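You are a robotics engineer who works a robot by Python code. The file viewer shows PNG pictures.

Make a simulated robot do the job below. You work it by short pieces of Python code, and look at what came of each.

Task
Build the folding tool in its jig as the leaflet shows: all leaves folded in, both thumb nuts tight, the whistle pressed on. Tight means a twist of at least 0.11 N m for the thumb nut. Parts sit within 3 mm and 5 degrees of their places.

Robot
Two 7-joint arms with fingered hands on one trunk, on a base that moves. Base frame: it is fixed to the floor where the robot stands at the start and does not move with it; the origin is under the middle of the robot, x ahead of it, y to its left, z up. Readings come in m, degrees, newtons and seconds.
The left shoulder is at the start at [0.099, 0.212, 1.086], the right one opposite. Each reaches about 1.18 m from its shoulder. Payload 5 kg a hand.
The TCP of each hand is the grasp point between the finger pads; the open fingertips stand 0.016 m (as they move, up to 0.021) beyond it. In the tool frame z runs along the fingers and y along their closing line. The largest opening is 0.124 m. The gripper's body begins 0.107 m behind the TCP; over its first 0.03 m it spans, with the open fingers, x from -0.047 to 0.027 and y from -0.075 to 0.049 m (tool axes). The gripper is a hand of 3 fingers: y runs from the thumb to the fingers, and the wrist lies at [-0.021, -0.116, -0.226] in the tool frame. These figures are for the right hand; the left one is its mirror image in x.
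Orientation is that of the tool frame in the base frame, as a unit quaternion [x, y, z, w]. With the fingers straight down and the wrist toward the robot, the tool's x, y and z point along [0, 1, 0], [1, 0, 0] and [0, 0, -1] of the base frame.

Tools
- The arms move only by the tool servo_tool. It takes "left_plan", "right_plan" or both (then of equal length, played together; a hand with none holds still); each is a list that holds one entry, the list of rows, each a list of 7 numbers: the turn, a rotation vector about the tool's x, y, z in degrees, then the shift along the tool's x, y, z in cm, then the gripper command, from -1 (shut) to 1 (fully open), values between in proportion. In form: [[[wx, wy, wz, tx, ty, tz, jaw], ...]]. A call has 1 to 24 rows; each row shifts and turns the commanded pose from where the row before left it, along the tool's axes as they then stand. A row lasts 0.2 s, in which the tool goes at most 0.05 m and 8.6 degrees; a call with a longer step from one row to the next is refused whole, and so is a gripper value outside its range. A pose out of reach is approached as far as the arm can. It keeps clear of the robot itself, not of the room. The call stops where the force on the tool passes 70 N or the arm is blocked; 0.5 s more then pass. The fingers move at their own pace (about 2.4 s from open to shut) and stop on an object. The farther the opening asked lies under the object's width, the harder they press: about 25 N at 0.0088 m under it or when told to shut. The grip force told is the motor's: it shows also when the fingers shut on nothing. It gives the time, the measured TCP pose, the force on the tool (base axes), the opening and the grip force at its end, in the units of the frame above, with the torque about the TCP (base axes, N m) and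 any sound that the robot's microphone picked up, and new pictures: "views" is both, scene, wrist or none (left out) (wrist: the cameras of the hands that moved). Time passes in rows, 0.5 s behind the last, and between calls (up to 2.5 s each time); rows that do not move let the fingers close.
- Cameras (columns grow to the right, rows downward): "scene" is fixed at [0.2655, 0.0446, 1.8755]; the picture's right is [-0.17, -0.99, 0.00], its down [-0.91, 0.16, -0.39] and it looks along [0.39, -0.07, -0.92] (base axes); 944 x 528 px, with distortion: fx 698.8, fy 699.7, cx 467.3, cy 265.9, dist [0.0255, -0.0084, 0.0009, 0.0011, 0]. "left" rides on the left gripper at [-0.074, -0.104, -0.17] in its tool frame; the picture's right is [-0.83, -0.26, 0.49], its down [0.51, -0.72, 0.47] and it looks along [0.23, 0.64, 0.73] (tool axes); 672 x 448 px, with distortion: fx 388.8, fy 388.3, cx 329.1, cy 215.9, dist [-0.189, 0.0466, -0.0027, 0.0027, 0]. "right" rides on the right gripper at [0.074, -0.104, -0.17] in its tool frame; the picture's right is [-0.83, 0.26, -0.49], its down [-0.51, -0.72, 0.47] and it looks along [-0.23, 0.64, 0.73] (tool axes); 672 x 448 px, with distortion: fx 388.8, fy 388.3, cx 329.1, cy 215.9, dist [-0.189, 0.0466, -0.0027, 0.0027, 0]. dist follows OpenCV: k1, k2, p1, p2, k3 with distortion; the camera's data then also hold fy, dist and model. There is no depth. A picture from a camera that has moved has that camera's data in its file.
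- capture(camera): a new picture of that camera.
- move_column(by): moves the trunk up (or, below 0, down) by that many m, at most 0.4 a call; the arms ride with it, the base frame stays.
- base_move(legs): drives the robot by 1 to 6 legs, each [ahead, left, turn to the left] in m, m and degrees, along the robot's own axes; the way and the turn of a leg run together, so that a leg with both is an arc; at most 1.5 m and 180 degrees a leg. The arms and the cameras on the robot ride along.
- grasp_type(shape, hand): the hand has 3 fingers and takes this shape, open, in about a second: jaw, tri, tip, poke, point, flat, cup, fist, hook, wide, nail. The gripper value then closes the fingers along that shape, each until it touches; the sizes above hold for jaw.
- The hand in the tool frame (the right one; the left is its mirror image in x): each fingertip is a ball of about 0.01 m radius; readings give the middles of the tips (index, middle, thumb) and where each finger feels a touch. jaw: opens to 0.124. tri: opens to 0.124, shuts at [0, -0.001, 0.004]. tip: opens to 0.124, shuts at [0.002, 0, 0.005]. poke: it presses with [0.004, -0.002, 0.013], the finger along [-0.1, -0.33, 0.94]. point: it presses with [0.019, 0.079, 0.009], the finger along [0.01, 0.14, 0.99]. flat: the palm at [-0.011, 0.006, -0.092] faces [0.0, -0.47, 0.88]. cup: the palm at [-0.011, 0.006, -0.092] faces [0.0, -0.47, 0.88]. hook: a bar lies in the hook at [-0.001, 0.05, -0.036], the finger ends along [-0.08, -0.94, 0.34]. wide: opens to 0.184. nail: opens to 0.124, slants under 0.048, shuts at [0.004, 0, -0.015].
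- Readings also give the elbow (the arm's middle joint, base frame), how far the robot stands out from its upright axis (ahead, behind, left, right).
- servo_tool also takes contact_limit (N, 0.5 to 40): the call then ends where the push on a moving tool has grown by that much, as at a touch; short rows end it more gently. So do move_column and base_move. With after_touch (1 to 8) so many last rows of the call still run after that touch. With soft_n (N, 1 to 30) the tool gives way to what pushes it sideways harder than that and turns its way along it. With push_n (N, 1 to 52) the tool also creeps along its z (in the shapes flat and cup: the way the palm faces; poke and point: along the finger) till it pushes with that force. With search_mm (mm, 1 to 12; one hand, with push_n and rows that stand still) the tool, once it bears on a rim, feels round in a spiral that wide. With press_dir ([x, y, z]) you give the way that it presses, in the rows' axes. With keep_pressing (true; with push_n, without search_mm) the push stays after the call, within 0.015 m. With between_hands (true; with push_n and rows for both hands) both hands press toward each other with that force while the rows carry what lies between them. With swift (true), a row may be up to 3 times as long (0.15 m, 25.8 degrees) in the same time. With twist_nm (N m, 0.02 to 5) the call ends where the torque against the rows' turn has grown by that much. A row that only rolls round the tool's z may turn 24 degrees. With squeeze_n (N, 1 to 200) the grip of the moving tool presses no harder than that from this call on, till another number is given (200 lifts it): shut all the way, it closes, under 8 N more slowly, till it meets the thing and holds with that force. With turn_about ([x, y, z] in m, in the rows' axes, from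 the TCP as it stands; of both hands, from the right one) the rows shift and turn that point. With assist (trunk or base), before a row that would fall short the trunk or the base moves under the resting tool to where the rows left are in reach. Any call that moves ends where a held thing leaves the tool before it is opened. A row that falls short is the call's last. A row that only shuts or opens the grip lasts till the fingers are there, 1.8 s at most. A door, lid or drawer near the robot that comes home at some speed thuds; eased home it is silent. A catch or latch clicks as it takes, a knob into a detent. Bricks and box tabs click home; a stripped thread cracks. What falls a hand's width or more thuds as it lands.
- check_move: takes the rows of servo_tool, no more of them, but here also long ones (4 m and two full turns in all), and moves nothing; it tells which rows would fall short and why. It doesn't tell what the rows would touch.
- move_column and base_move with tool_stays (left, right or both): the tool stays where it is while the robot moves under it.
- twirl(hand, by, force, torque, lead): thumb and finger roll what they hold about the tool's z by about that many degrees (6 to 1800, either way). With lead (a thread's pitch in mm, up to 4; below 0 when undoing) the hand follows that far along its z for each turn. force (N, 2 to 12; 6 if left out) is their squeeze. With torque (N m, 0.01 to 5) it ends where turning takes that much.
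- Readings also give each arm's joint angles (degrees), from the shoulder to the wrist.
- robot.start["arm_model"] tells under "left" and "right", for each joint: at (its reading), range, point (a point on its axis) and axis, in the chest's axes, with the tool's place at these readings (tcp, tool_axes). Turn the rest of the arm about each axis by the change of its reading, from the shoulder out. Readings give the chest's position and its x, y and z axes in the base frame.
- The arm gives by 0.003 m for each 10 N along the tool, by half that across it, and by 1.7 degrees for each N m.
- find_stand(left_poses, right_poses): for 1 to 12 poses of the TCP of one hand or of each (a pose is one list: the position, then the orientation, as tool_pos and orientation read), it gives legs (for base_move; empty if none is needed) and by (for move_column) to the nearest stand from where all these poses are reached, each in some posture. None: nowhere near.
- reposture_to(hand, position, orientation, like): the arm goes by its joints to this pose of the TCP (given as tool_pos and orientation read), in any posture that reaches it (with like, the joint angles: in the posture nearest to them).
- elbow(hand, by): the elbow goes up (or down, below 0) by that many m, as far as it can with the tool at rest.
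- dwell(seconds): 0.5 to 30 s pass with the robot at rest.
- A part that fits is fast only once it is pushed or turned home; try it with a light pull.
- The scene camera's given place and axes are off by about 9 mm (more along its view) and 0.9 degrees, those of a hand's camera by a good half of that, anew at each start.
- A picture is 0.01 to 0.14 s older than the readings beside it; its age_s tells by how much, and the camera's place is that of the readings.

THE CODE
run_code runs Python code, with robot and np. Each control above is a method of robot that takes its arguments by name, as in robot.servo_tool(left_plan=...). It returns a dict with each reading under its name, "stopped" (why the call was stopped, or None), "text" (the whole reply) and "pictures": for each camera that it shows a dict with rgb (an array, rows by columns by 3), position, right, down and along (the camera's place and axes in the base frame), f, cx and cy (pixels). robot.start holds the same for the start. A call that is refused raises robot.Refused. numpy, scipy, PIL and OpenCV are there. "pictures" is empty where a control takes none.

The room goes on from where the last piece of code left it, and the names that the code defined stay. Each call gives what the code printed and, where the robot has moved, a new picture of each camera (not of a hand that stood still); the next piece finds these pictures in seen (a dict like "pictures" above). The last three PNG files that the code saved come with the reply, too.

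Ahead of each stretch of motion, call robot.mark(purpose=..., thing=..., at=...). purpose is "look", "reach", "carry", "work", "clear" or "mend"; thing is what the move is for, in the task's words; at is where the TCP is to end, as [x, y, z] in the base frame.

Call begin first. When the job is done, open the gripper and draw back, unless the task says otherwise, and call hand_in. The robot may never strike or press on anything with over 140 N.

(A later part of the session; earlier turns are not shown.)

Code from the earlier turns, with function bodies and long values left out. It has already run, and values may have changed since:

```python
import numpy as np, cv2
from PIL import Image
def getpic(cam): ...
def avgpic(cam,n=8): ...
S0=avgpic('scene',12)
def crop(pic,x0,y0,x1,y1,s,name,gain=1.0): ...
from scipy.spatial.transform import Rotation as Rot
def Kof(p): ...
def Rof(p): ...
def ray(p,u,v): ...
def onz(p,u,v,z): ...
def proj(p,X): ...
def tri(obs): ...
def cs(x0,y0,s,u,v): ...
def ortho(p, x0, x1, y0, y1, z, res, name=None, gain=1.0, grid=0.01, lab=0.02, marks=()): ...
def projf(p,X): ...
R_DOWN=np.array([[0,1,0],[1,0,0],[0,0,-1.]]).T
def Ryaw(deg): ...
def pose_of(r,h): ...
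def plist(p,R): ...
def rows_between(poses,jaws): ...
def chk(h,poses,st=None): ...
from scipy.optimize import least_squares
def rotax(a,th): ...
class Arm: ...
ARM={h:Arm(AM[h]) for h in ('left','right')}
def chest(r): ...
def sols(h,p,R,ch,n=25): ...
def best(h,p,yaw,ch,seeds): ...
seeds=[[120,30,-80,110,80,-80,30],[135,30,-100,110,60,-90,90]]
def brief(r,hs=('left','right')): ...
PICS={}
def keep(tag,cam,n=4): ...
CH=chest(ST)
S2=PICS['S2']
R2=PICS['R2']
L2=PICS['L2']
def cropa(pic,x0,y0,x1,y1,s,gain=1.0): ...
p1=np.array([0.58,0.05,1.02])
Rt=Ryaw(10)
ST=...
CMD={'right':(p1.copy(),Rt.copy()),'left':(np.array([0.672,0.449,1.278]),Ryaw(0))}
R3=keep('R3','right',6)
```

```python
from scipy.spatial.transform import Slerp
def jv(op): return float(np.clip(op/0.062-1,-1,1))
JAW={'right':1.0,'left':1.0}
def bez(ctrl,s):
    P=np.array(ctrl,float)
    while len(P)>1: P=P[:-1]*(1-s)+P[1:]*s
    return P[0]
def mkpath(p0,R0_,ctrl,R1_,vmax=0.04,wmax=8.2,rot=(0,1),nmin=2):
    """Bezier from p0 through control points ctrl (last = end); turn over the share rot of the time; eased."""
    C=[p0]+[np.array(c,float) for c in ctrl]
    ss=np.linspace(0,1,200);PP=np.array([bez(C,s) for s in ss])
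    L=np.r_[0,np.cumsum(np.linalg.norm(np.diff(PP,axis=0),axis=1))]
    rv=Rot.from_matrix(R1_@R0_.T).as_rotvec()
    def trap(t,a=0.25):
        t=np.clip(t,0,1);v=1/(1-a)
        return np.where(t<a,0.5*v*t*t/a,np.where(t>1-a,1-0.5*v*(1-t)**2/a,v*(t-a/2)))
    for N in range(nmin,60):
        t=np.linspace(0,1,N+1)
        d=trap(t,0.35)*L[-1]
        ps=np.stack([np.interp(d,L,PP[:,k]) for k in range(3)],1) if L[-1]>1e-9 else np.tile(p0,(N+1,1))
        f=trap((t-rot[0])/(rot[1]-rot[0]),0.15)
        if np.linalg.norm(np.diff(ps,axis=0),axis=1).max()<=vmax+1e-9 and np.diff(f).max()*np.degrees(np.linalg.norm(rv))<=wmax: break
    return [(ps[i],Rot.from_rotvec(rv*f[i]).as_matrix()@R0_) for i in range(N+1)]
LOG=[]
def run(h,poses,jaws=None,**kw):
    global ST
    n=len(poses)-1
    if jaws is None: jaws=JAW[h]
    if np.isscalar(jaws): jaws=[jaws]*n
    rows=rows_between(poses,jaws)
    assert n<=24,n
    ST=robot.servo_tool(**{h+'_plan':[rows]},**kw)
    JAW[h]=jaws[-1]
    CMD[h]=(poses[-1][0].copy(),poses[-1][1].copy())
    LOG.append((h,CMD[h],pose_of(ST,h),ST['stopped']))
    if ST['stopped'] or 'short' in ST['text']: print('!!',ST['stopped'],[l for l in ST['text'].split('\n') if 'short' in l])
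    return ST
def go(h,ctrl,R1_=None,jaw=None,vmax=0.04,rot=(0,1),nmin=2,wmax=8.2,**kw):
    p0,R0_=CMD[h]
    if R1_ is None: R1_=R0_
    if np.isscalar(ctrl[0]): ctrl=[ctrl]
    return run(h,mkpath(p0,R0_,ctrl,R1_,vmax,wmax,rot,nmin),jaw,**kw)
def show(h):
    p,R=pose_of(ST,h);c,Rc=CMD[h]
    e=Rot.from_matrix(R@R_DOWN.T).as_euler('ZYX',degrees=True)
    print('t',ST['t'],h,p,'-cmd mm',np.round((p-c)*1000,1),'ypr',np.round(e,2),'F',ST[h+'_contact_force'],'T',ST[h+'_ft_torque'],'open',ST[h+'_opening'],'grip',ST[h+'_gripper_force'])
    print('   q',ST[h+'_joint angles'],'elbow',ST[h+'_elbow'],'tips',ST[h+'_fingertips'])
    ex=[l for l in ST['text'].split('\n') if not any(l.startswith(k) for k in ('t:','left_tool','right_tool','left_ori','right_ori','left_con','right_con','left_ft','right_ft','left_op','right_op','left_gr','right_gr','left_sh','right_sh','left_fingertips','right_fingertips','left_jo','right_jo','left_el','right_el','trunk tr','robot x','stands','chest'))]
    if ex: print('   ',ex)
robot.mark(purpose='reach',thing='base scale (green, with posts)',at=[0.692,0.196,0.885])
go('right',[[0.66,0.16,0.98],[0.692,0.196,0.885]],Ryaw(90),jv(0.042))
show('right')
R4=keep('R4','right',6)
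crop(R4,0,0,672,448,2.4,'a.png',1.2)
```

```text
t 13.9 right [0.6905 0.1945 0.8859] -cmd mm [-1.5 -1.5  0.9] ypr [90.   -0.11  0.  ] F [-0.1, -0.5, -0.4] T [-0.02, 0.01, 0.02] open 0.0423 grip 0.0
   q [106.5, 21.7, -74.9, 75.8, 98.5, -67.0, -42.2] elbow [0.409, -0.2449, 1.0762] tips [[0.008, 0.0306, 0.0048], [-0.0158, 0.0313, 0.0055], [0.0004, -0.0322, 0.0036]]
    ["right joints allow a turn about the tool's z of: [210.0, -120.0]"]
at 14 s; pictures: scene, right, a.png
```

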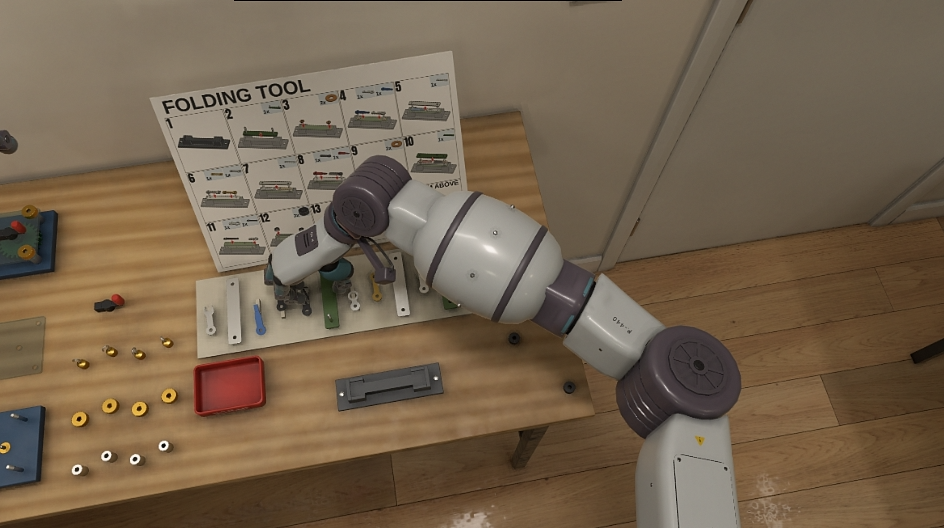

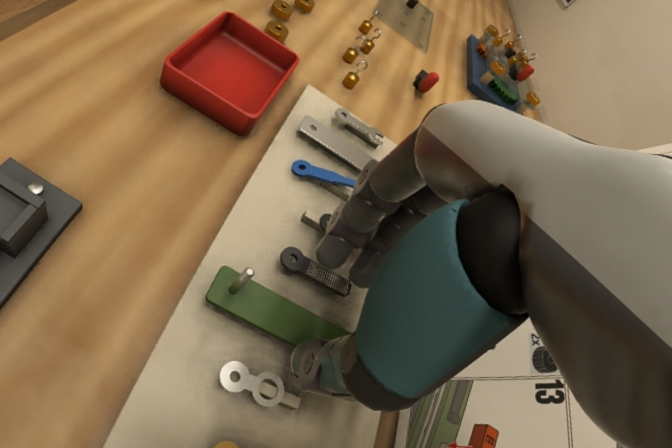

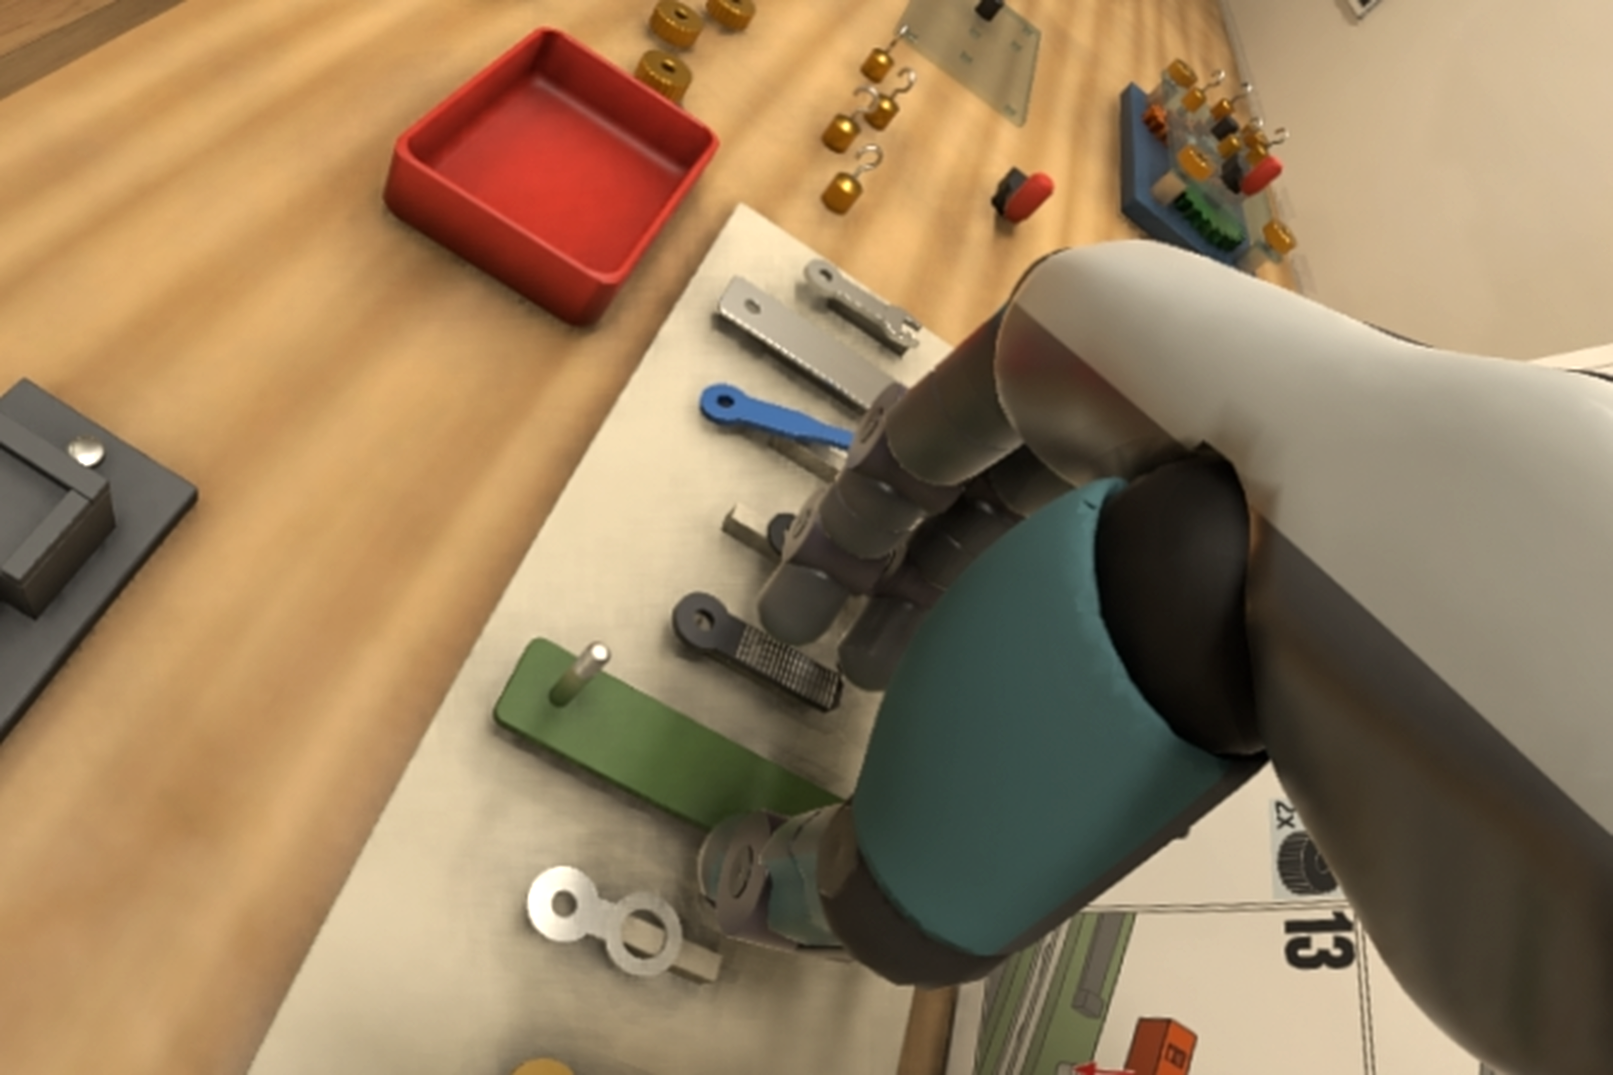

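```python
OBS={}
def add(tag,x0,y0,s,d):
    for k,(u,v) in d.items(): OBS[(tag,k)]=cs(x0,y0,s,u,v)
add('R3',0,0,3,dict(wrench=(112,251),l1n=(140,344),l1f=(346,229),blue=(237,415),clip=(388,425),file=(447,521),ring=(621,682),yeln=(729,732),yelf=(782,665),l2n=(774,871),l2f=(903,685),opener=(911,873),topn=(965,1011),topf=(1066,810),stud=(1046,861),postn=(501,595),mFL=(275,137),jFL=(254,856),jNL=(127,987),jFR=(716,1210),sL=(212,935),sR=(653,1268)))
add('R4',0,0,2.4,dict(wrench=(826,273),l1n=(752,305),blue=(724,402),file=(702,620),ring=(564,904),postn=(599,652),mNL=(741,203),jFL=(197,488),jNL=(25,378),sL=(86,450)))
add('S0',190,245,7,dict(wrench=(146,596),l1n=(313,646),l1f=(297,271),blue=(495,596),clip=(640,430),file=(820,460),ring=(1157,427),yeln=(1309,356),yelf=(1291,218),postn=(970,494),mNL=(55,791),mFL=(44,252)))
add('S0',370,220,7,dict(l2n=(232,627),l2f=(179,267),opener=(378,479),topn=(560,569),topf=(497,211),stud=(514,312),red=(702,429),w1=(792,219),w2=(980,468),w3=(1141,184),w4=(1192,402),mFR=(1192,45),mNR=(1315,548)))
add('S0',325,345,10,dict(jFL=(104,352),jNL=(138,652),jFR=(1135,177),sL=(167,492),sR=(1108,332)))
add('R2',0,0,4,dict(l2f=(81,689),opener=(45,878),topn=(83,1013),topf=(265,802),stud=(211,855),red=(246,1005),w1=(424,944),w2=(386,1163),w3=(626,1081),w4=(539,1223),mFR=(730,1036),mNR=(540,1366)))
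add('L0',410,320,5,dict(l1f=(339,480),clip=(760,555),file=(978,541),postn=(1261,577),mFL=(84,503)))
# nominal mounts
MNT0={'right':(np.array([0.074,-0.104,-0.17]),None),'left':(np.array([-0.074,-0.104,-0.17]),None)}
for h,t in (('right','R0'),('left','L0')):
    ds=[(q['tR'].T@(q['position']-q['tp']),q['tR'].T@Rof(q)) for k,q in PICS.items() if q['cam']==h]
    for d in ds: print(h,d[0],Rot.from_matrix(d[1]).as_rotvec(degrees=True))
    MNT0[h]=(np.mean([d[0] for d in ds],0),Rot.from_matrix([d[1] for d in ds]).mean().as_matrix())
def withpose(p,pos,R):
    q=dict(p);q['position']=np.array(pos);q['right'],q['down'],q['along']=R[:,0],R[:,1],R[:,2];return q
def rv(v): return Rot.from_rotvec(v).as_matrix()
def bundle(zprior=None,verbose=True):
    global MNT,SCN,CAM,PT,TCPV
    tags=sorted({t for t,k in OBS if PICS[t]['cam']!='scene'}); names=sorted({k for t,k in OBS})
    X0=[]
    for k in names:
        o=[(PICS[t],*OBS[(t,kk)]) for t,kk in OBS if kk==k]
        X0.append(tri(o)[0] if len(o)>1 else onz(*o[0],0.83))
    n0=18+6*len(tags)
    def unpack(x):
        M={h:(MNT0[h][0]+x[i:i+3],MNT0[h][1]@rv(x[i+3:i+6])) for h,i in (('right',0),('left',6))}
        S=(S0['position']+x[12:15],Rof(S0)@rv(x[15:18]))
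        C={};T={}
        for i,t in enumerate(tags):
            d=x[18+6*i:24+6*i];p=PICS[t];tp=p['tp']+d[:3];tR=rv(d[3:])@p['tR'];m=M[p['cam']]
            C[t]=withpose(p,tp+tR@m[0],tR@m[1]);T[t]=(tp,tR)
        for t in PICS:
            if PICS[t]['cam']=='scene': C[t]=withpose(PICS[t],*S)
        return M,S,C,T,dict(zip(names,x[n0:].reshape(-1,3)))
    byt={}
    for t,k in OBS: byt.setdefault(t,[]).append(k)
    def res(x):
        M,S,C,T,P_=unpack(x);r=[]
        for t,ks in byt.items():
            r.append(((projf(C[t],np.array([P_[k] for k in ks]))-np.array([OBS[(t,k)] for k in ks]))/(0.2 if t[0]=='S' else 0.3)).ravel())
        r+=[x[0:3]/0.003,x[3:6]/0.005,x[6:9]/0.003,x[9:12]/0.005,x[12:15]/0.007,x[15:18]/0.01]
        for i in range(len(tags)): r+=[x[18+6*i:21+6*i]/0.0008,x[21+6*i:24+6*i]/0.002]
        if zprior: r.append(np.array(zprior(P_)))
        return np.concatenate(r)
    s=least_squares(res,np.r_[np.zeros(n0),np.ravel(X0)],loss='soft_l1',x_scale=0.001)
    MNT,SCN,CAM,TCPV,PT=unpack(s.x)
    if verbose:
        print('cost',s.cost,'mounts',s.x[:18].reshape(3,6)*[1000,1000,1000,57.3,57.3,57.3])
        for i,t in enumerate(tags): print(t,s.x[18+6*i:24+6*i]*[1000,1000,1000,57.3,57.3,57.3])
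        for k in names: print(k,PT[k],{t:np.round(projf(CAM[t],PT[k])[0]-OBS[(t,k)],1).tolist() for t,kk in OBS if kk==k})
def zp(P_):
    m=np.array([P_[k][2] for k in ('mFL','mNL','mFR','mNR')]); l=np.array([P_[k][2] for k in ('l1n','l1f','l2n','l2f')])
    return list((m-m.mean())/0.0002)+list((l-l.mean())/0.0002)+[(P_['topn'][2]-P_['topf'][2])/0.0002,(P_['sL'][2]-P_['sR'][2])/0.0003,(P_['w1'][2]-P_['w2'][2])/0.0002,(P_['w3'][2]-P_['w4'][2])/0.0002]
bundle(zp)
```

```text
right [ 0.0734 -0.1033 -0.169 ] [-31.7333  48.9251 144.1766]
right [ 0.0748 -0.1051 -0.1704] [-31.8433  48.8275 144.1228]
right [ 0.0739 -0.103  -0.17  ] [-31.7844  48.6957 144.0982]
right [ 0.0742 -0.1044 -0.1697] [-31.6009  48.7744 144.1241]
right [ 0.0735 -0.1037 -0.1683] [-31.698   48.8681 144.3006]
left [-0.0743 -0.1044 -0.1714] [ -31.7866  -48.7616 -144.1629]
left [-0.0709 -0.1049 -0.1721] [ -31.8004  -48.7586 -144.0385]
left [-0.0734 -0.1043 -0.1719] [ -31.6746  -48.8889 -144.0409]
cost 25.71576726111401 mounts [[-0.779   6.12   -0.4962  0.2094  0.1377 -0.1454]
 [-1.2878 -2.0133  2.1641  0.0381  0.387   0.0705]
 [-1.8932 -2.8412 32.3053 -0.0818  0.4732  0.0696]]
L0 [-0.1203 -0.0846 -0.1263 -0.0128  0.0043 -0.0292]
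R2 [ 0.0688  0.0967  0.053  -0.0051 -0.0275  0.0382]
R3 [ 0.0218 -0.0959 -0.0401  0.0139  0.019   0.0583]
R4 [ 0.0526  0.119   0.0226  0.0042 -0.0289 -0.0932]
blue [0.6473 0.2941 0.862 ] {'R3': [0.2, 0.7], 'R4': [0.2, -0.1], 'S0': [-0.1, 0.1]}
clip [0.6796 0.2589 0.8661] {'R3': [0.3, 0.1], 'S0': [-0.2, -0.0], 'L0': [-0.0, 0.2]}
file [0.6645 0.2195 0.8684] {'R3': [0.3, 0.4], 'R4': [-0.0, -0.2], 'S0': [-0.2, 0.1], 'L0': [-0.0, -0.2]}
jFL [0.5495 0.188  0.8581] {'R3': [-0.1, -0.0], 'R4': [0.0, -0.0], 'S0': [0.1, -0.0]}
jFR [0.5491 0.0294 0.8574] {'R3': [0.1, -0.1], 'S0': [0.0, 0.2]}
jNL [0.5029 0.1879 0.8587] {'R3': [0.1, -0.5], 'R4': [-0.2, 0.1], 'S0': [-0.1, 0.1]}
l1f [0.7309 0.3322 0.867 ] {'R3': [-0.1, -0.3], 'S0': [0.1, 0.1], 'L0': [0.1, -0.1]}
l1n [0.6409 0.3326 0.8671] {'R3': [-0.3, -0.2], 'R4': [0.0, 0.3], 'S0': [0.1, 0.0]}
l2f [0.7305 0.0706 0.867 ] {'R3': [0.0, 0.1], 'S0': [-0.0, -0.1], 'R2': [-0.1, -0.1]}
l2n [0.6409 0.0707 0.8671] {'R3': [-0.0, -0.0], 'S0': [0.0, -0.0]}
mFL [0.7506 0.3918 0.8568] {'R3': [-0.3, 0.1], 'S0': [0.0, -0.2], 'L0': [0.0, 0.0]}
mFR [ 0.7506 -0.1754  0.8568] {'S0': [-0.0, 0.2], 'R2': [0.3, -0.1]}
mNL [0.621  0.3926 0.8568] {'R4': [0.1, 0.0], 'S0': [0.0, 0.1]}
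mNR [ 0.621  -0.1759  0.8568] {'S0': [0.1, -0.0], 'R2': [-0.1, -0.1]}
opener [0.6699 0.0334 0.8684] {'R3': [0.1, 0.1], 'S0': [-0.2, 0.0], 'R2': [0.1, 0.0]}
postn [0.6409 0.1833 0.8953] {'R3': [0.0, -0.1], 'R4': [-0.2, 0.1], 'S0': [-0.1, -0.2], 'L0': [-0.0, 0.1]}
red [ 0.6696 -0.0418  0.8681] {'S0': [-0.0, -0.1], 'R2': [-0.1, 0.2]}
ring [0.6605 0.1442 0.8658] {'R3': [0.0, 0.5], 'R4': [0.1, -0.1], 'S0': [0.0, -0.1]}
sL [0.5259 0.1807 0.8605] {'R3': [-0.0, 0.1], 'R4': [0.0, -0.0], 'S0': [0.0, -0.1]}
sR [0.5255 0.0369 0.8605] {'R3': [-0.3, -0.0], 'S0': [0.2, -0.1]}
stud [ 0.7033 -0.0041  0.8739] {'R3': [-0.1, 0.0], 'S0': [0.1, -0.2], 'R2': [-0.2, 0.0]}
topf [ 0.7309 -0.0042  0.869 ] {'R3': [0.2, -0.0], 'S0': [-0.1, 0.1], 'R2': [0.0, 0.0]}
topn [ 0.6407 -0.0042  0.869 ] {'R3': [-0.0, -0.2], 'S0': [0.0, 0.2], 'R2': [0.1, -0.0]}
w1 [ 0.7217 -0.0727  0.859 ] {'S0': [0.0, -0.1], 'R2': [-0.1, 0.1]}
w2 [ 0.6524 -0.1038  0.859 ] {'S0': [0.0, 0.1], 'R2': [0.1, -0.1]}
w3 [ 0.7135 -0.1541  0.8655] {'S0': [-0.0, 0.0], 'R2': [0.1, -0.0]}
w4 [ 0.6577 -0.1542  0.8655] {'S0': [0.0, -0.0], 'R2': [-0.1, 0.0]}
wrench [0.6583 0.3676 0.8691] {'R3': [-0.2, -0.1], 'R4': [-0.0, 0.1], 'S0': [0.1, -0.1]}
yelf [0.7059 0.1084 0.865 ] {'R3': [0.0, 0.1], 'S0': [-0.0, -0.0]}
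yeln [0.6711 0.1083 0.8662] {'R3': [-0.1, -0.1], 'S0': [0.1, 0.0]}
at 14 s; pictures: none, as the robot has not moved
```

```python
robot.mark(purpose='reach',thing='base scale (green, with posts)',at=[0.690,0.1835,0.905])
go('right',[[0.692,0.196,0.903],[0.690,0.1835,0.905]],vmax=0.012)
show('right')
ST=robot.grasp_type(shape='nail',hand='right'); JAW['right']=1.0
show('right')
run('right',[CMD['right']]*2,jv(0.032))
show('right')
R5=keep('R5','right',6)
crop(R5,150,100,500,448,3.5,'a.png',1.3)
S5=keep('S5','scene',2)
crop(S5,240,220,400,350,7,'b.png',1.4)
```

```text
t 15.2 right [0.6893 0.1841 0.9067] -cmd mm [-0.7  0.6  1.7] ypr [89.89 -0.11  0.11] F [-0.6, -0.1, 0.0] T [-0.03, 0.0, -0.02] open 0.0423 grip 0.1
   q [107.4, 22.8, -73.8, 76.9, 99.0, -68.6, -41.5] elbow [0.4086, -0.2562, 1.0834] tips [[0.008, 0.0306, 0.0048], [-0.0158, 0.0313, 0.0055], [0.0004, -0.0322, 0.0036]]
    ["right joints allow a turn about the tool's z of: [210.0, -120.0]"]
t 16.1 right [0.6893 0.1842 0.907 ] -cmd mm [-0.7  0.7  2. ] ypr [89.89 -0.11  0.11] F [0.6, -0.7, 0.0] T [-0.05, -0.04, 0.01] open 0.1117 grip 0.1
   q [107.4, 22.8, -73.8, 76.9, 99.0, -68.6, -41.5] elbow [0.4086, -0.2562, 1.0834] tips [[-0.0002, 0.07, 0.0031], [-0.013, -0.0041, -0.0551], [0.0002, -0.0724, 0.0018]]
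t 18.6 right [0.6893 0.1842 0.9069] -cmd mm [-0.7  0.7  1.9] ypr [89.89 -0.11  0.11] F [0.3, 0.2, 0.0] T [-0.02, 0.02, -0.02] open 0.0337 grip 0.0
   q [107.4, 22.8, -73.8, 76.9, 99.0, -68.6, -41.5] elbow [0.4086, -0.2562, 1.0834] tips [[0.0045, 0.0259, -0.0155], [-0.0127, -0.004, -0.0569], [0.0034, -0.0283, -0.0159]]
    ['left_mean force: [-0.14, -0.02, 0.0]', 'right_mean force: [0.15, 0.15, 0.06]', "right joints allow a turn about the tool's z of: [210.0, -120.0]"]
at 19 s; pictures: scene, right, a.png, b.png
```

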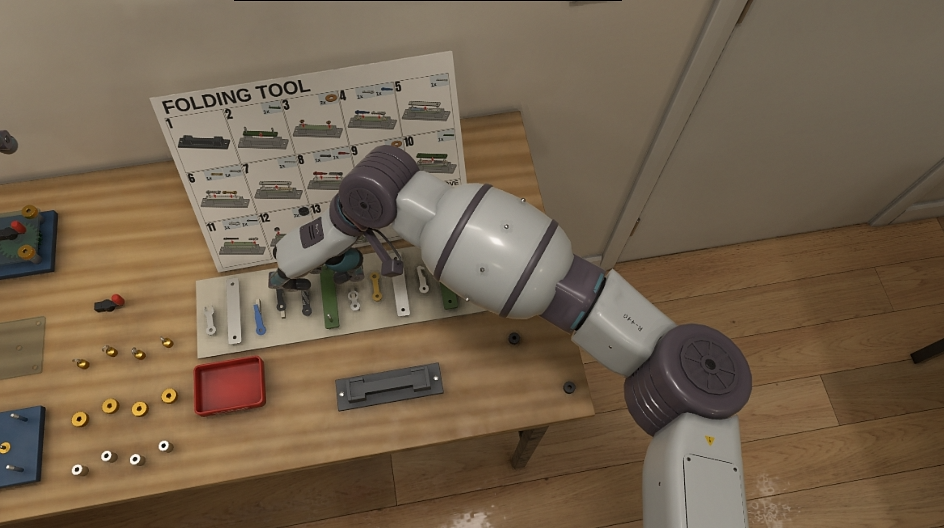

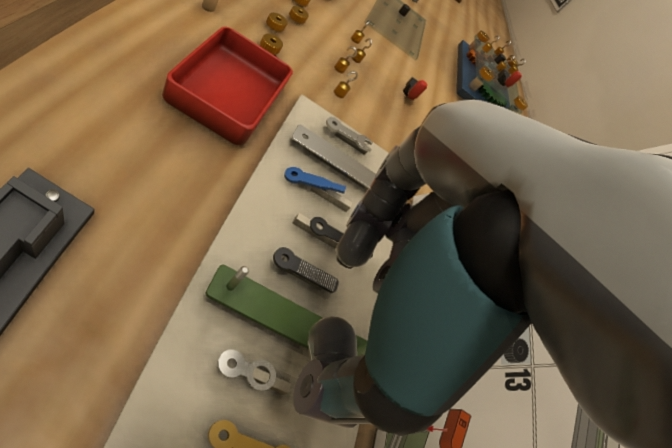

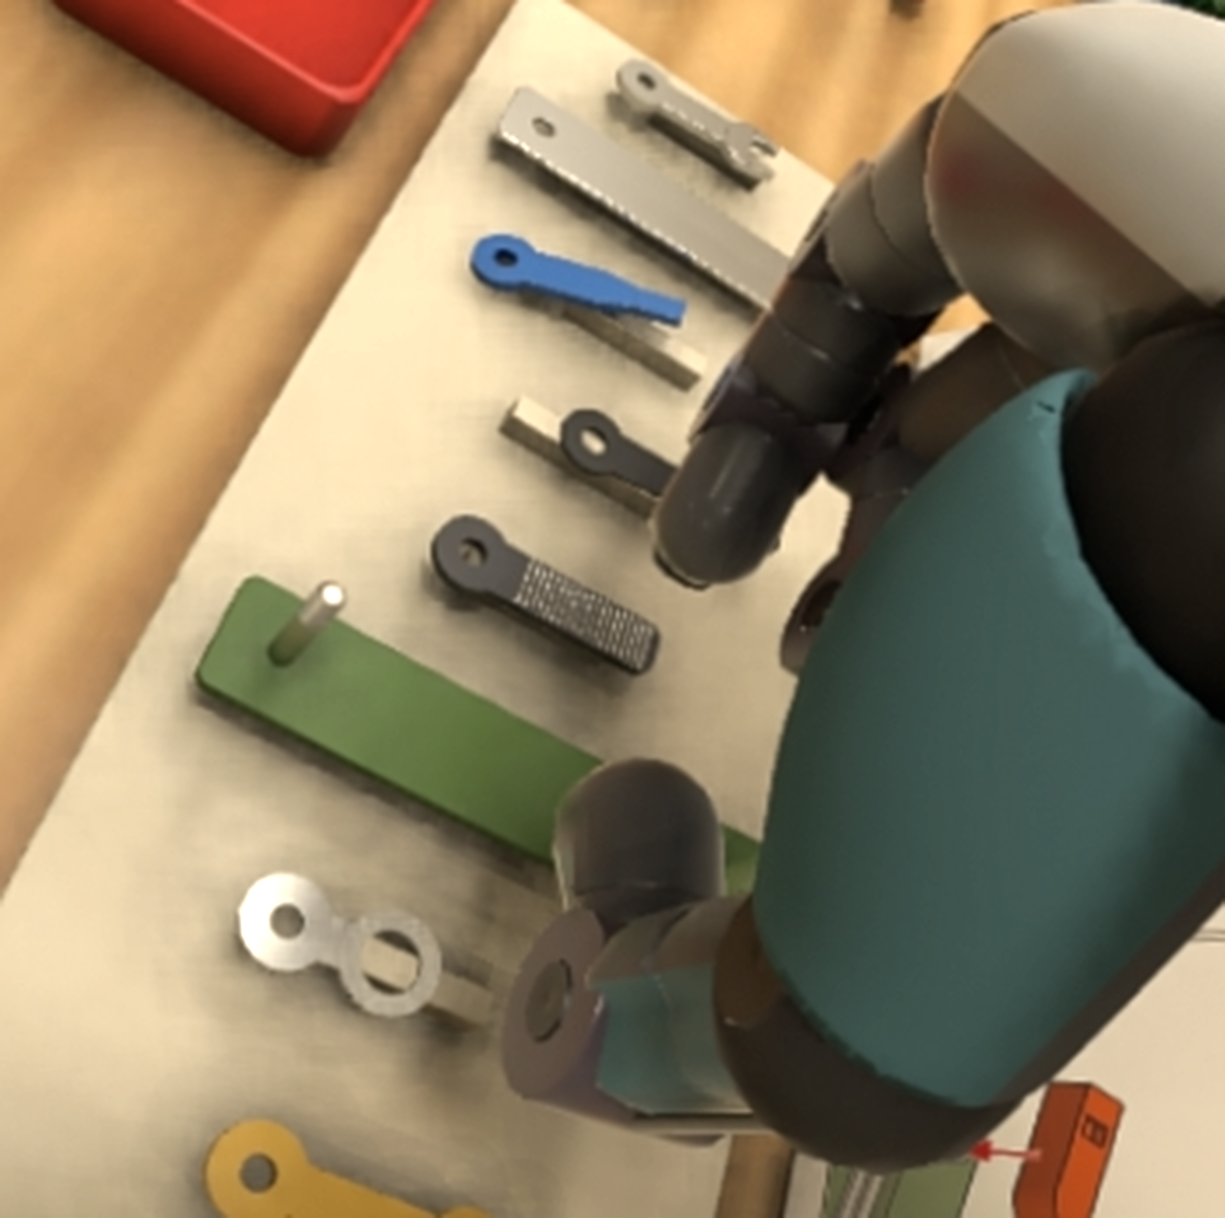

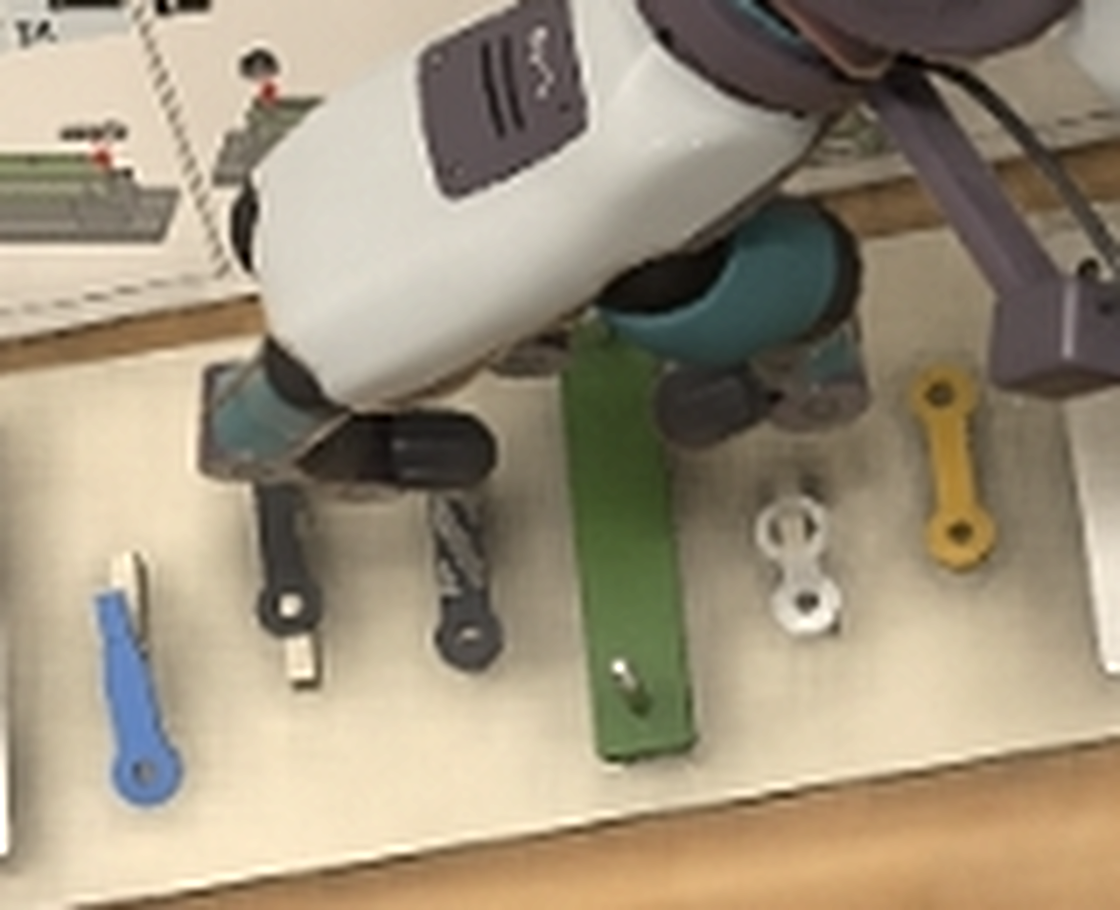

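```python
add('R5',150,100,3.5,dict(wrench=(646,81),l1n=(543,125),blue=(506,258),clip=(592,441),file=(472,553),ring=(288,920),postn=(330,594),yeln=(258,1171)))
bundle(zp,False)
def toolcam(p,M=None):
    m=M or MNT[p['cam']]; return withpose(p,m[0],m[1])
def ballsil(c,X,r,n=60):
    d=X-c['position'];D=np.linalg.norm(d);d/=D
    a=np.cross(d,[1,0,0]);a/=np.linalg.norm(a);b=np.cross(d,a)
    th=np.linspace(0,2*np.pi,n,endpoint=False)
    return X-d*r*r/D+r*np.sqrt(1-r*r/D/D)*(np.outer(np.cos(th),a)+np.outer(np.sin(th),b))
def overlay(c,curves,x0,y0,x1,y1,s,name=None,gain=1.3,cols=None,gamma=1.0):
    im=cropa(c,x0,y0,x1,y1,s,gain)
    if gamma!=1: im=(255*(im/255.)**gamma).astype(np.uint8)
    im=np.ascontiguousarray(im)
    for i,X in enumerate(curves):
        uv=(projf(c,np.atleast_2d(X))-[x0,y0]+0.5)*s-0.5
        col=(cols[i] if cols else [(255,0,255),(0,255,255),(255,255,0),(0,255,0),(255,80,0)][i%5])
        for u,v in uv:
            if abs(u)<1e4 and abs(v)<1e4: cv2.circle(im,(int(round(u*4)),int(round(v*4))),4,col,-1,cv2.LINE_AA,2)
    if name: Image.fromarray(im).save(name)
    return im
print(MNT['right'][0])
ims=[]
for t,i in (('R5',0),('R5',2),('R4',0),('R4',1),('R3',0),('R3',1)):
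    c=toolcam(PICS[t]);X=PICS[t]['tips'][i];u,v=np.round(projf(c,X)[0]).astype(int)
    ims.append(overlay(c,[ballsil(c,X,0.01)],u-32,v-32,u+32,v+32,8,gain=1.3,gamma=0.7))
Image.fromarray(np.vstack([np.hstack(ims[:3]),np.hstack(ims[3:])])).save('a.png')
```

```text
[ 0.0731 -0.0985 -0.1701]
at 19 s; pictures: a.png
```

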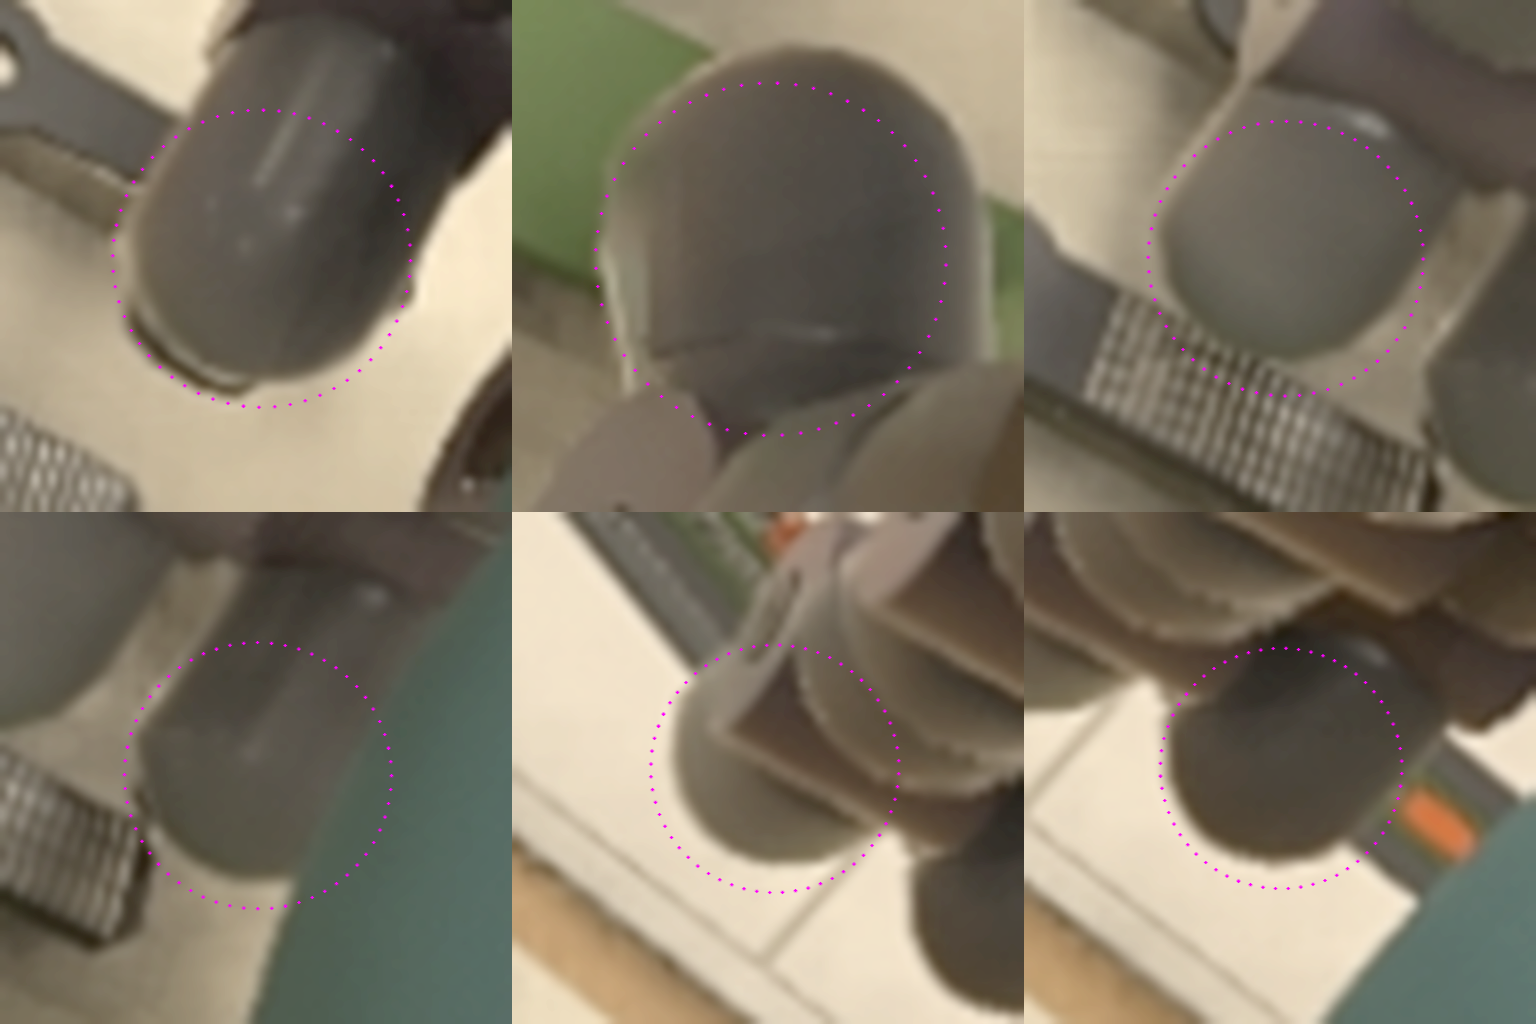

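```python
TIPOBS=[]
for (t,i),(du,dv) in zip((('R5',0),('R5',2),('R4',0),('R4',1),('R3',0),('R3',1)),((0,-1.6),(3.9,-3.4),(0,-2.9),(0.2,-2.1),(1.1,-2.1),(-0.9,-2.1))):
    c=toolcam(PICS[t]);X=PICS[t]['tips'][i];TIPOBS.append((t,X,projf(c,X)[0]+[du,dv]))
ZFIX=[]
def bundle(zprior=None,verbose=True,only=None):
    global MNT,SCN,CAM,PT,TCPV
    tags=sorted({t for t,k in OBS if PICS[t]['cam']!='scene'}); names=sorted({k for t,k in OBS})
    X0=[]
    for k in names:
        o=[(CAM.get(t,PICS[t]),*OBS[(t,kk)]) for t,kk in OBS if kk==k]
        X0.append(PT[k] if k in PT else (tri(o)[0] if len(o)>1 else onz(*o[0],0.865)))
    n0=18+6*len(tags)
    def unpack(x):
        M={h:(MNT0[h][0]+x[i:i+3],MNT0[h][1]@rv(x[i+3:i+6])) for h,i in (('right',0),('left',6))}
        S=(S0['position']+x[12:15],Rof(S0)@rv(x[15:18]))
        C={};T={}
        for i,t in enumerate(tags):
            d=x[18+6*i:24+6*i];p=PICS[t];tp=p['tp']+d[:3];tR=rv(d[3:])@p['tR'];m=M[p['cam']]
            C[t]=withpose(p,tp+tR@m[0],tR@m[1]);T[t]=(tp,tR)
        for t in PICS:
            if PICS[t]['cam']=='scene': C[t]=withpose(PICS[t],*S)
        return M,S,C,T,dict(zip(names,x[n0:].reshape(-1,3)))
    byt={}
    for t,k in OBS: byt.setdefault(t,[]).append(k)
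    def res(x):
        M,S,C,T,P_=unpack(x);r=[]
        for t,ks in byt.items():
            r.append(((projf(C[t],np.array([P_[k] for k in ks]))-np.array([OBS[(t,k)] for k in ks]))/(0.2 if t[0]=='S' else 0.3)).ravel())
        for t,X,uv in TIPOBS: r.append((projf(toolcam(PICS[t],M[PICS[t]['cam']]),X)[0]-uv)/0.9)
        r+=[x[0:3]/0.003,x[3:6]/0.005,x[6:9]/0.003,x[9:12]/0.005,x[12:15]/0.02,x[15:18]/0.01]
        for i in range(len(tags)): r+=[x[18+6*i:21+6*i]/0.0008,x[21+6*i:24+6*i]/0.002]
        if zprior: r.append(np.array(zprior(P_)))
        return np.concatenate(r)
    s=least_squares(res,np.r_[np.zeros(n0),np.ravel(X0)],loss='soft_l1',f_scale=2.0,x_scale=0.001,max_nfev=40)
    MNT,SCN,CAM,TCPV,PT=unpack(s.x)
    if verbose:
        print('cost',s.cost,'mounts',s.x[:18].reshape(3,6)*[1000,1000,1000,57.3,57.3,57.3])
        for i,t in enumerate(tags): print(t,s.x[18+6*i:24+6*i]*[1000,1000,1000,57.3,57.3,57.3],TCPV[t][0])
        for k in names:
            if only is None or k in only: print(k,PT[k],{t:np.round(projf(CAM[t],PT[k])[0]-OBS[(t,k)],1).tolist() for t,kk in OBS if kk==k})
        print([np.round(projf(toolcam(PICS[t]),X)[0]-uv,1).tolist() for t,X,uv in TIPOBS])
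bundle(zp)
ims=[ortho(CAM[t],0.62,0.76,0.12,0.25,PT['topn'][2],0.00016,'a.png' if t=='R5' else 'b.png',1.3,0.005,0.01) for t in ('R5','R3')]
```

```text
cost 37.394871066342816 mounts [[-0.8034  4.0967  0.1968  0.2366  0.2962 -0.0536]
 [-2.0582 -2.271   2.3109  0.0918  0.3915  0.1066]
 [-4.6664 -4.9168 32.0755 -0.004   0.4137  0.2007]]
L0 [-0.1518 -0.1389 -0.154  -0.0179  0.0031 -0.0433] [0.7875 0.3394 1.1792]
R2 [-0.1547 -0.1617  0.1627 -0.0152 -0.0102  0.0269] [ 0.6098 -0.2672  1.1941]
R3 [ 0.5135 -0.3047  0.0058  0.0429  0.006   0.0688] [0.5804 0.0491 1.0201]
R4 [-0.565   0.8639 -0.0681 -0.0091 -0.0339 -0.0324] [0.6899 0.1954 0.8858]
R5 [ 0.3655 -0.1546  0.0136 -0.0005  0.0022 -0.0265] [0.6897 0.184  0.9069]
blue [0.6473 0.2934 0.8615] {'R3': [0.2, 0.5], 'R4': [0.4, -0.2], 'S0': [-0.1, 0.1], 'R5': [-0.1, 0.1]}
clip [0.6795 0.2582 0.8654] {'R3': [0.3, 0.1], 'S0': [-0.2, 0.0], 'L0': [0.0, 0.2], 'R5': [0.1, 0.1]}
file [0.6644 0.2186 0.8675] {'R3': [0.4, 0.3], 'R4': [0.1, -0.0], 'S0': [-0.2, -0.0], 'L0': [-0.1, -0.3], 'R5': [-0.2, -0.2]}
jFL [0.5491 0.1874 0.857 ] {'R3': [-0.1, -0.0], 'R4': [0.0, 0.0], 'S0': [0.1, -0.0]}
jFR [0.5483 0.0285 0.8566] {'R3': [0.1, -0.1], 'S0': [0.0, 0.2]}
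jNL [0.5024 0.1873 0.8575] {'R3': [0.1, -0.5], 'R4': [-0.2, 0.1], 'S0': [-0.1, 0.2]}
l1f [0.7309 0.3314 0.8667] {'R3': [-0.1, -0.3], 'S0': [0.1, 0.1], 'L0': [0.1, -0.1]}
l1n [0.6407 0.3319 0.8668] {'R3': [-0.4, -0.3], 'R4': [-0.1, 0.1], 'S0': [0.1, 0.1], 'R5': [0.1, 0.3]}
l2f [0.73   0.0694 0.8667] {'R3': [0.0, 0.2], 'S0': [-0.0, -0.1], 'R2': [-0.1, -0.1]}
l2n [0.6401 0.0697 0.8667] {'R3': [-0.0, -0.0], 'S0': [0.0, 0.0]}
mFL [0.7509 0.391  0.8564] {'R3': [-0.4, 0.1], 'S0': [0.1, -0.2], 'L0': [-0.0, -0.0]}
mFR [ 0.7495 -0.1767  0.8564] {'S0': [-0.1, 0.1], 'R2': [0.3, -0.1]}
mNL [0.6211 0.392  0.8564] {'R4': [0.1, -0.0], 'S0': [0.0, 0.1]}
mNR [ 0.6197 -0.177   0.8564] {'S0': [0.0, -0.0], 'R2': [-0.1, -0.0]}
opener [0.6692 0.0322 0.868 ] {'R3': [0.2, 0.1], 'S0': [-0.2, 0.0], 'R2': [0.1, 0.1]}
postn [0.6407 0.1824 0.8943] {'R3': [0.1, -0.1], 'R4': [-0.3, 0.1], 'S0': [-0.1, -0.2], 'L0': [-0.0, 0.1], 'R5': [0.1, -0.1]}
red [ 0.6686 -0.0429  0.8678] {'S0': [-0.0, -0.1], 'R2': [-0.1, 0.2]}
ring [0.6602 0.1433 0.8653] {'R3': [0.0, 0.3], 'R4': [0.1, -0.3], 'S0': [-0.0, -0.2], 'R5': [-0.2, 0.2]}
sL [0.5255 0.18   0.8593] {'R3': [0.0, 0.0], 'R4': [0.0, -0.1], 'S0': [0.0, -0.0]}
sR [0.5248 0.036  0.8594] {'R3': [-0.3, -0.1], 'S0': [0.2, -0.1]}
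stud [ 0.7024 -0.0053  0.8736] {'R3': [-0.1, 0.0], 'S0': [0.1, -0.2], 'R2': [-0.2, 0.0]}
topf [ 0.7301 -0.0054  0.8687] {'R3': [0.1, -0.0], 'S0': [-0.1, 0.0], 'R2': [0.0, 0.0]}
topn [ 0.6399 -0.0053  0.8687] {'R3': [0.0, -0.2], 'S0': [0.0, 0.2], 'R2': [0.1, -0.0]}
w1 [ 0.7207 -0.074   0.8587] {'S0': [0.0, -0.1], 'R2': [-0.1, 0.1]}
w2 [ 0.6513 -0.1049  0.8587] {'S0': [-0.0, 0.1], 'R2': [0.1, -0.1]}
w3 [ 0.7122 -0.1554  0.8654] {'S0': [-0.0, 0.0], 'R2': [0.1, 0.0]}
w4 [ 0.6565 -0.1553  0.8654] {'S0': [0.0, -0.1], 'R2': [-0.1, 0.1]}
wrench [0.6584 0.367  0.8684] {'R3': [-0.2, -0.1], 'R4': [-0.1, 0.3], 'S0': [0.1, -0.1], 'R5': [0.1, -0.2]}
yelf [0.7053 0.1073 0.8647] {'R3': [0.0, 0.0], 'S0': [-0.0, -0.0]}
yeln [0.67   0.1071 0.8667] {'R3': [0.0, -0.0], 'S0': [0.2, 0.1], 'R5': [0.1, -0.1]}
[[0.6, -0.9], [-2.9, 0.5], [0.5, 0.6], [0.3, -0.2], [-0.8, 0.1], [1.2, 0.1]]
at 19 s; pictures: a.png, b.png
```

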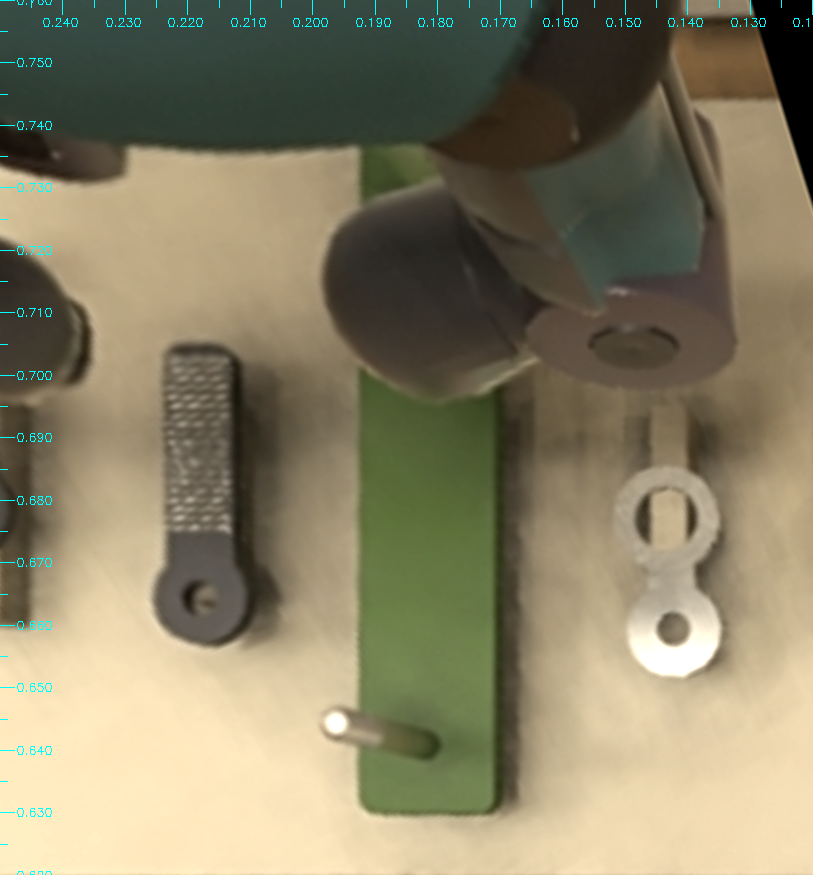

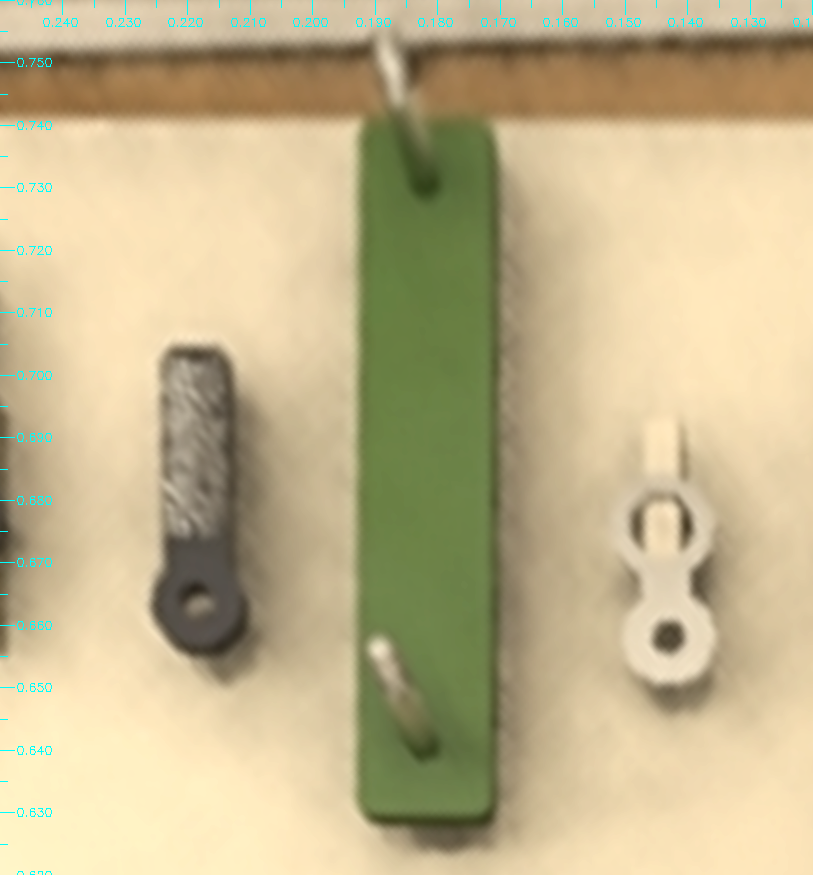

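```python
robot.mark(purpose='reach',thing='base scale (green, with posts)',at=[0.691,0.181,0.8745])
ST=robot.grasp_type(shape='jaw',hand='right'); JAW['right']=1.0
p0,R0_=CMD['right']
d=np.array([0.691,0.1808,0.887])-TCPV['R5'][0]
ps=[(p0+d*f,R0_) for f in (0,0,0.02,0.06,0.12,0.22,0.36,0.52,0.68,0.82,0.94,1)]
run('right',ps,jv(0.026))
show('right')
R6=keep('R6','right',5)
crop(R6,150,100,500,448,3.5,'a.png',1.3)
```

```text
t 23.7 right [0.6917 0.1797 0.8854] -cmd mm [ 0.4 -0.6  0.3] ypr [89.89 -0.11  0.11] F [-1.0, -0.6, 1.1] T [0.03, 0.0, 0.03] open 0.026 grip 0.0
   q [106.4, 23.1, -74.8, 76.2, 99.0, -67.2, -42.9] elbow [0.4074, -0.2555, 1.0767] tips [[0.0076, 0.0217, 0.0049], [-0.0149, 0.0225, 0.0055], [0.0003, -0.0241, 0.003]]
    ["right joints allow a turn about the tool's z of: [210.0, -120.0]"]
at 24 s; pictures: scene, right, a.png
```

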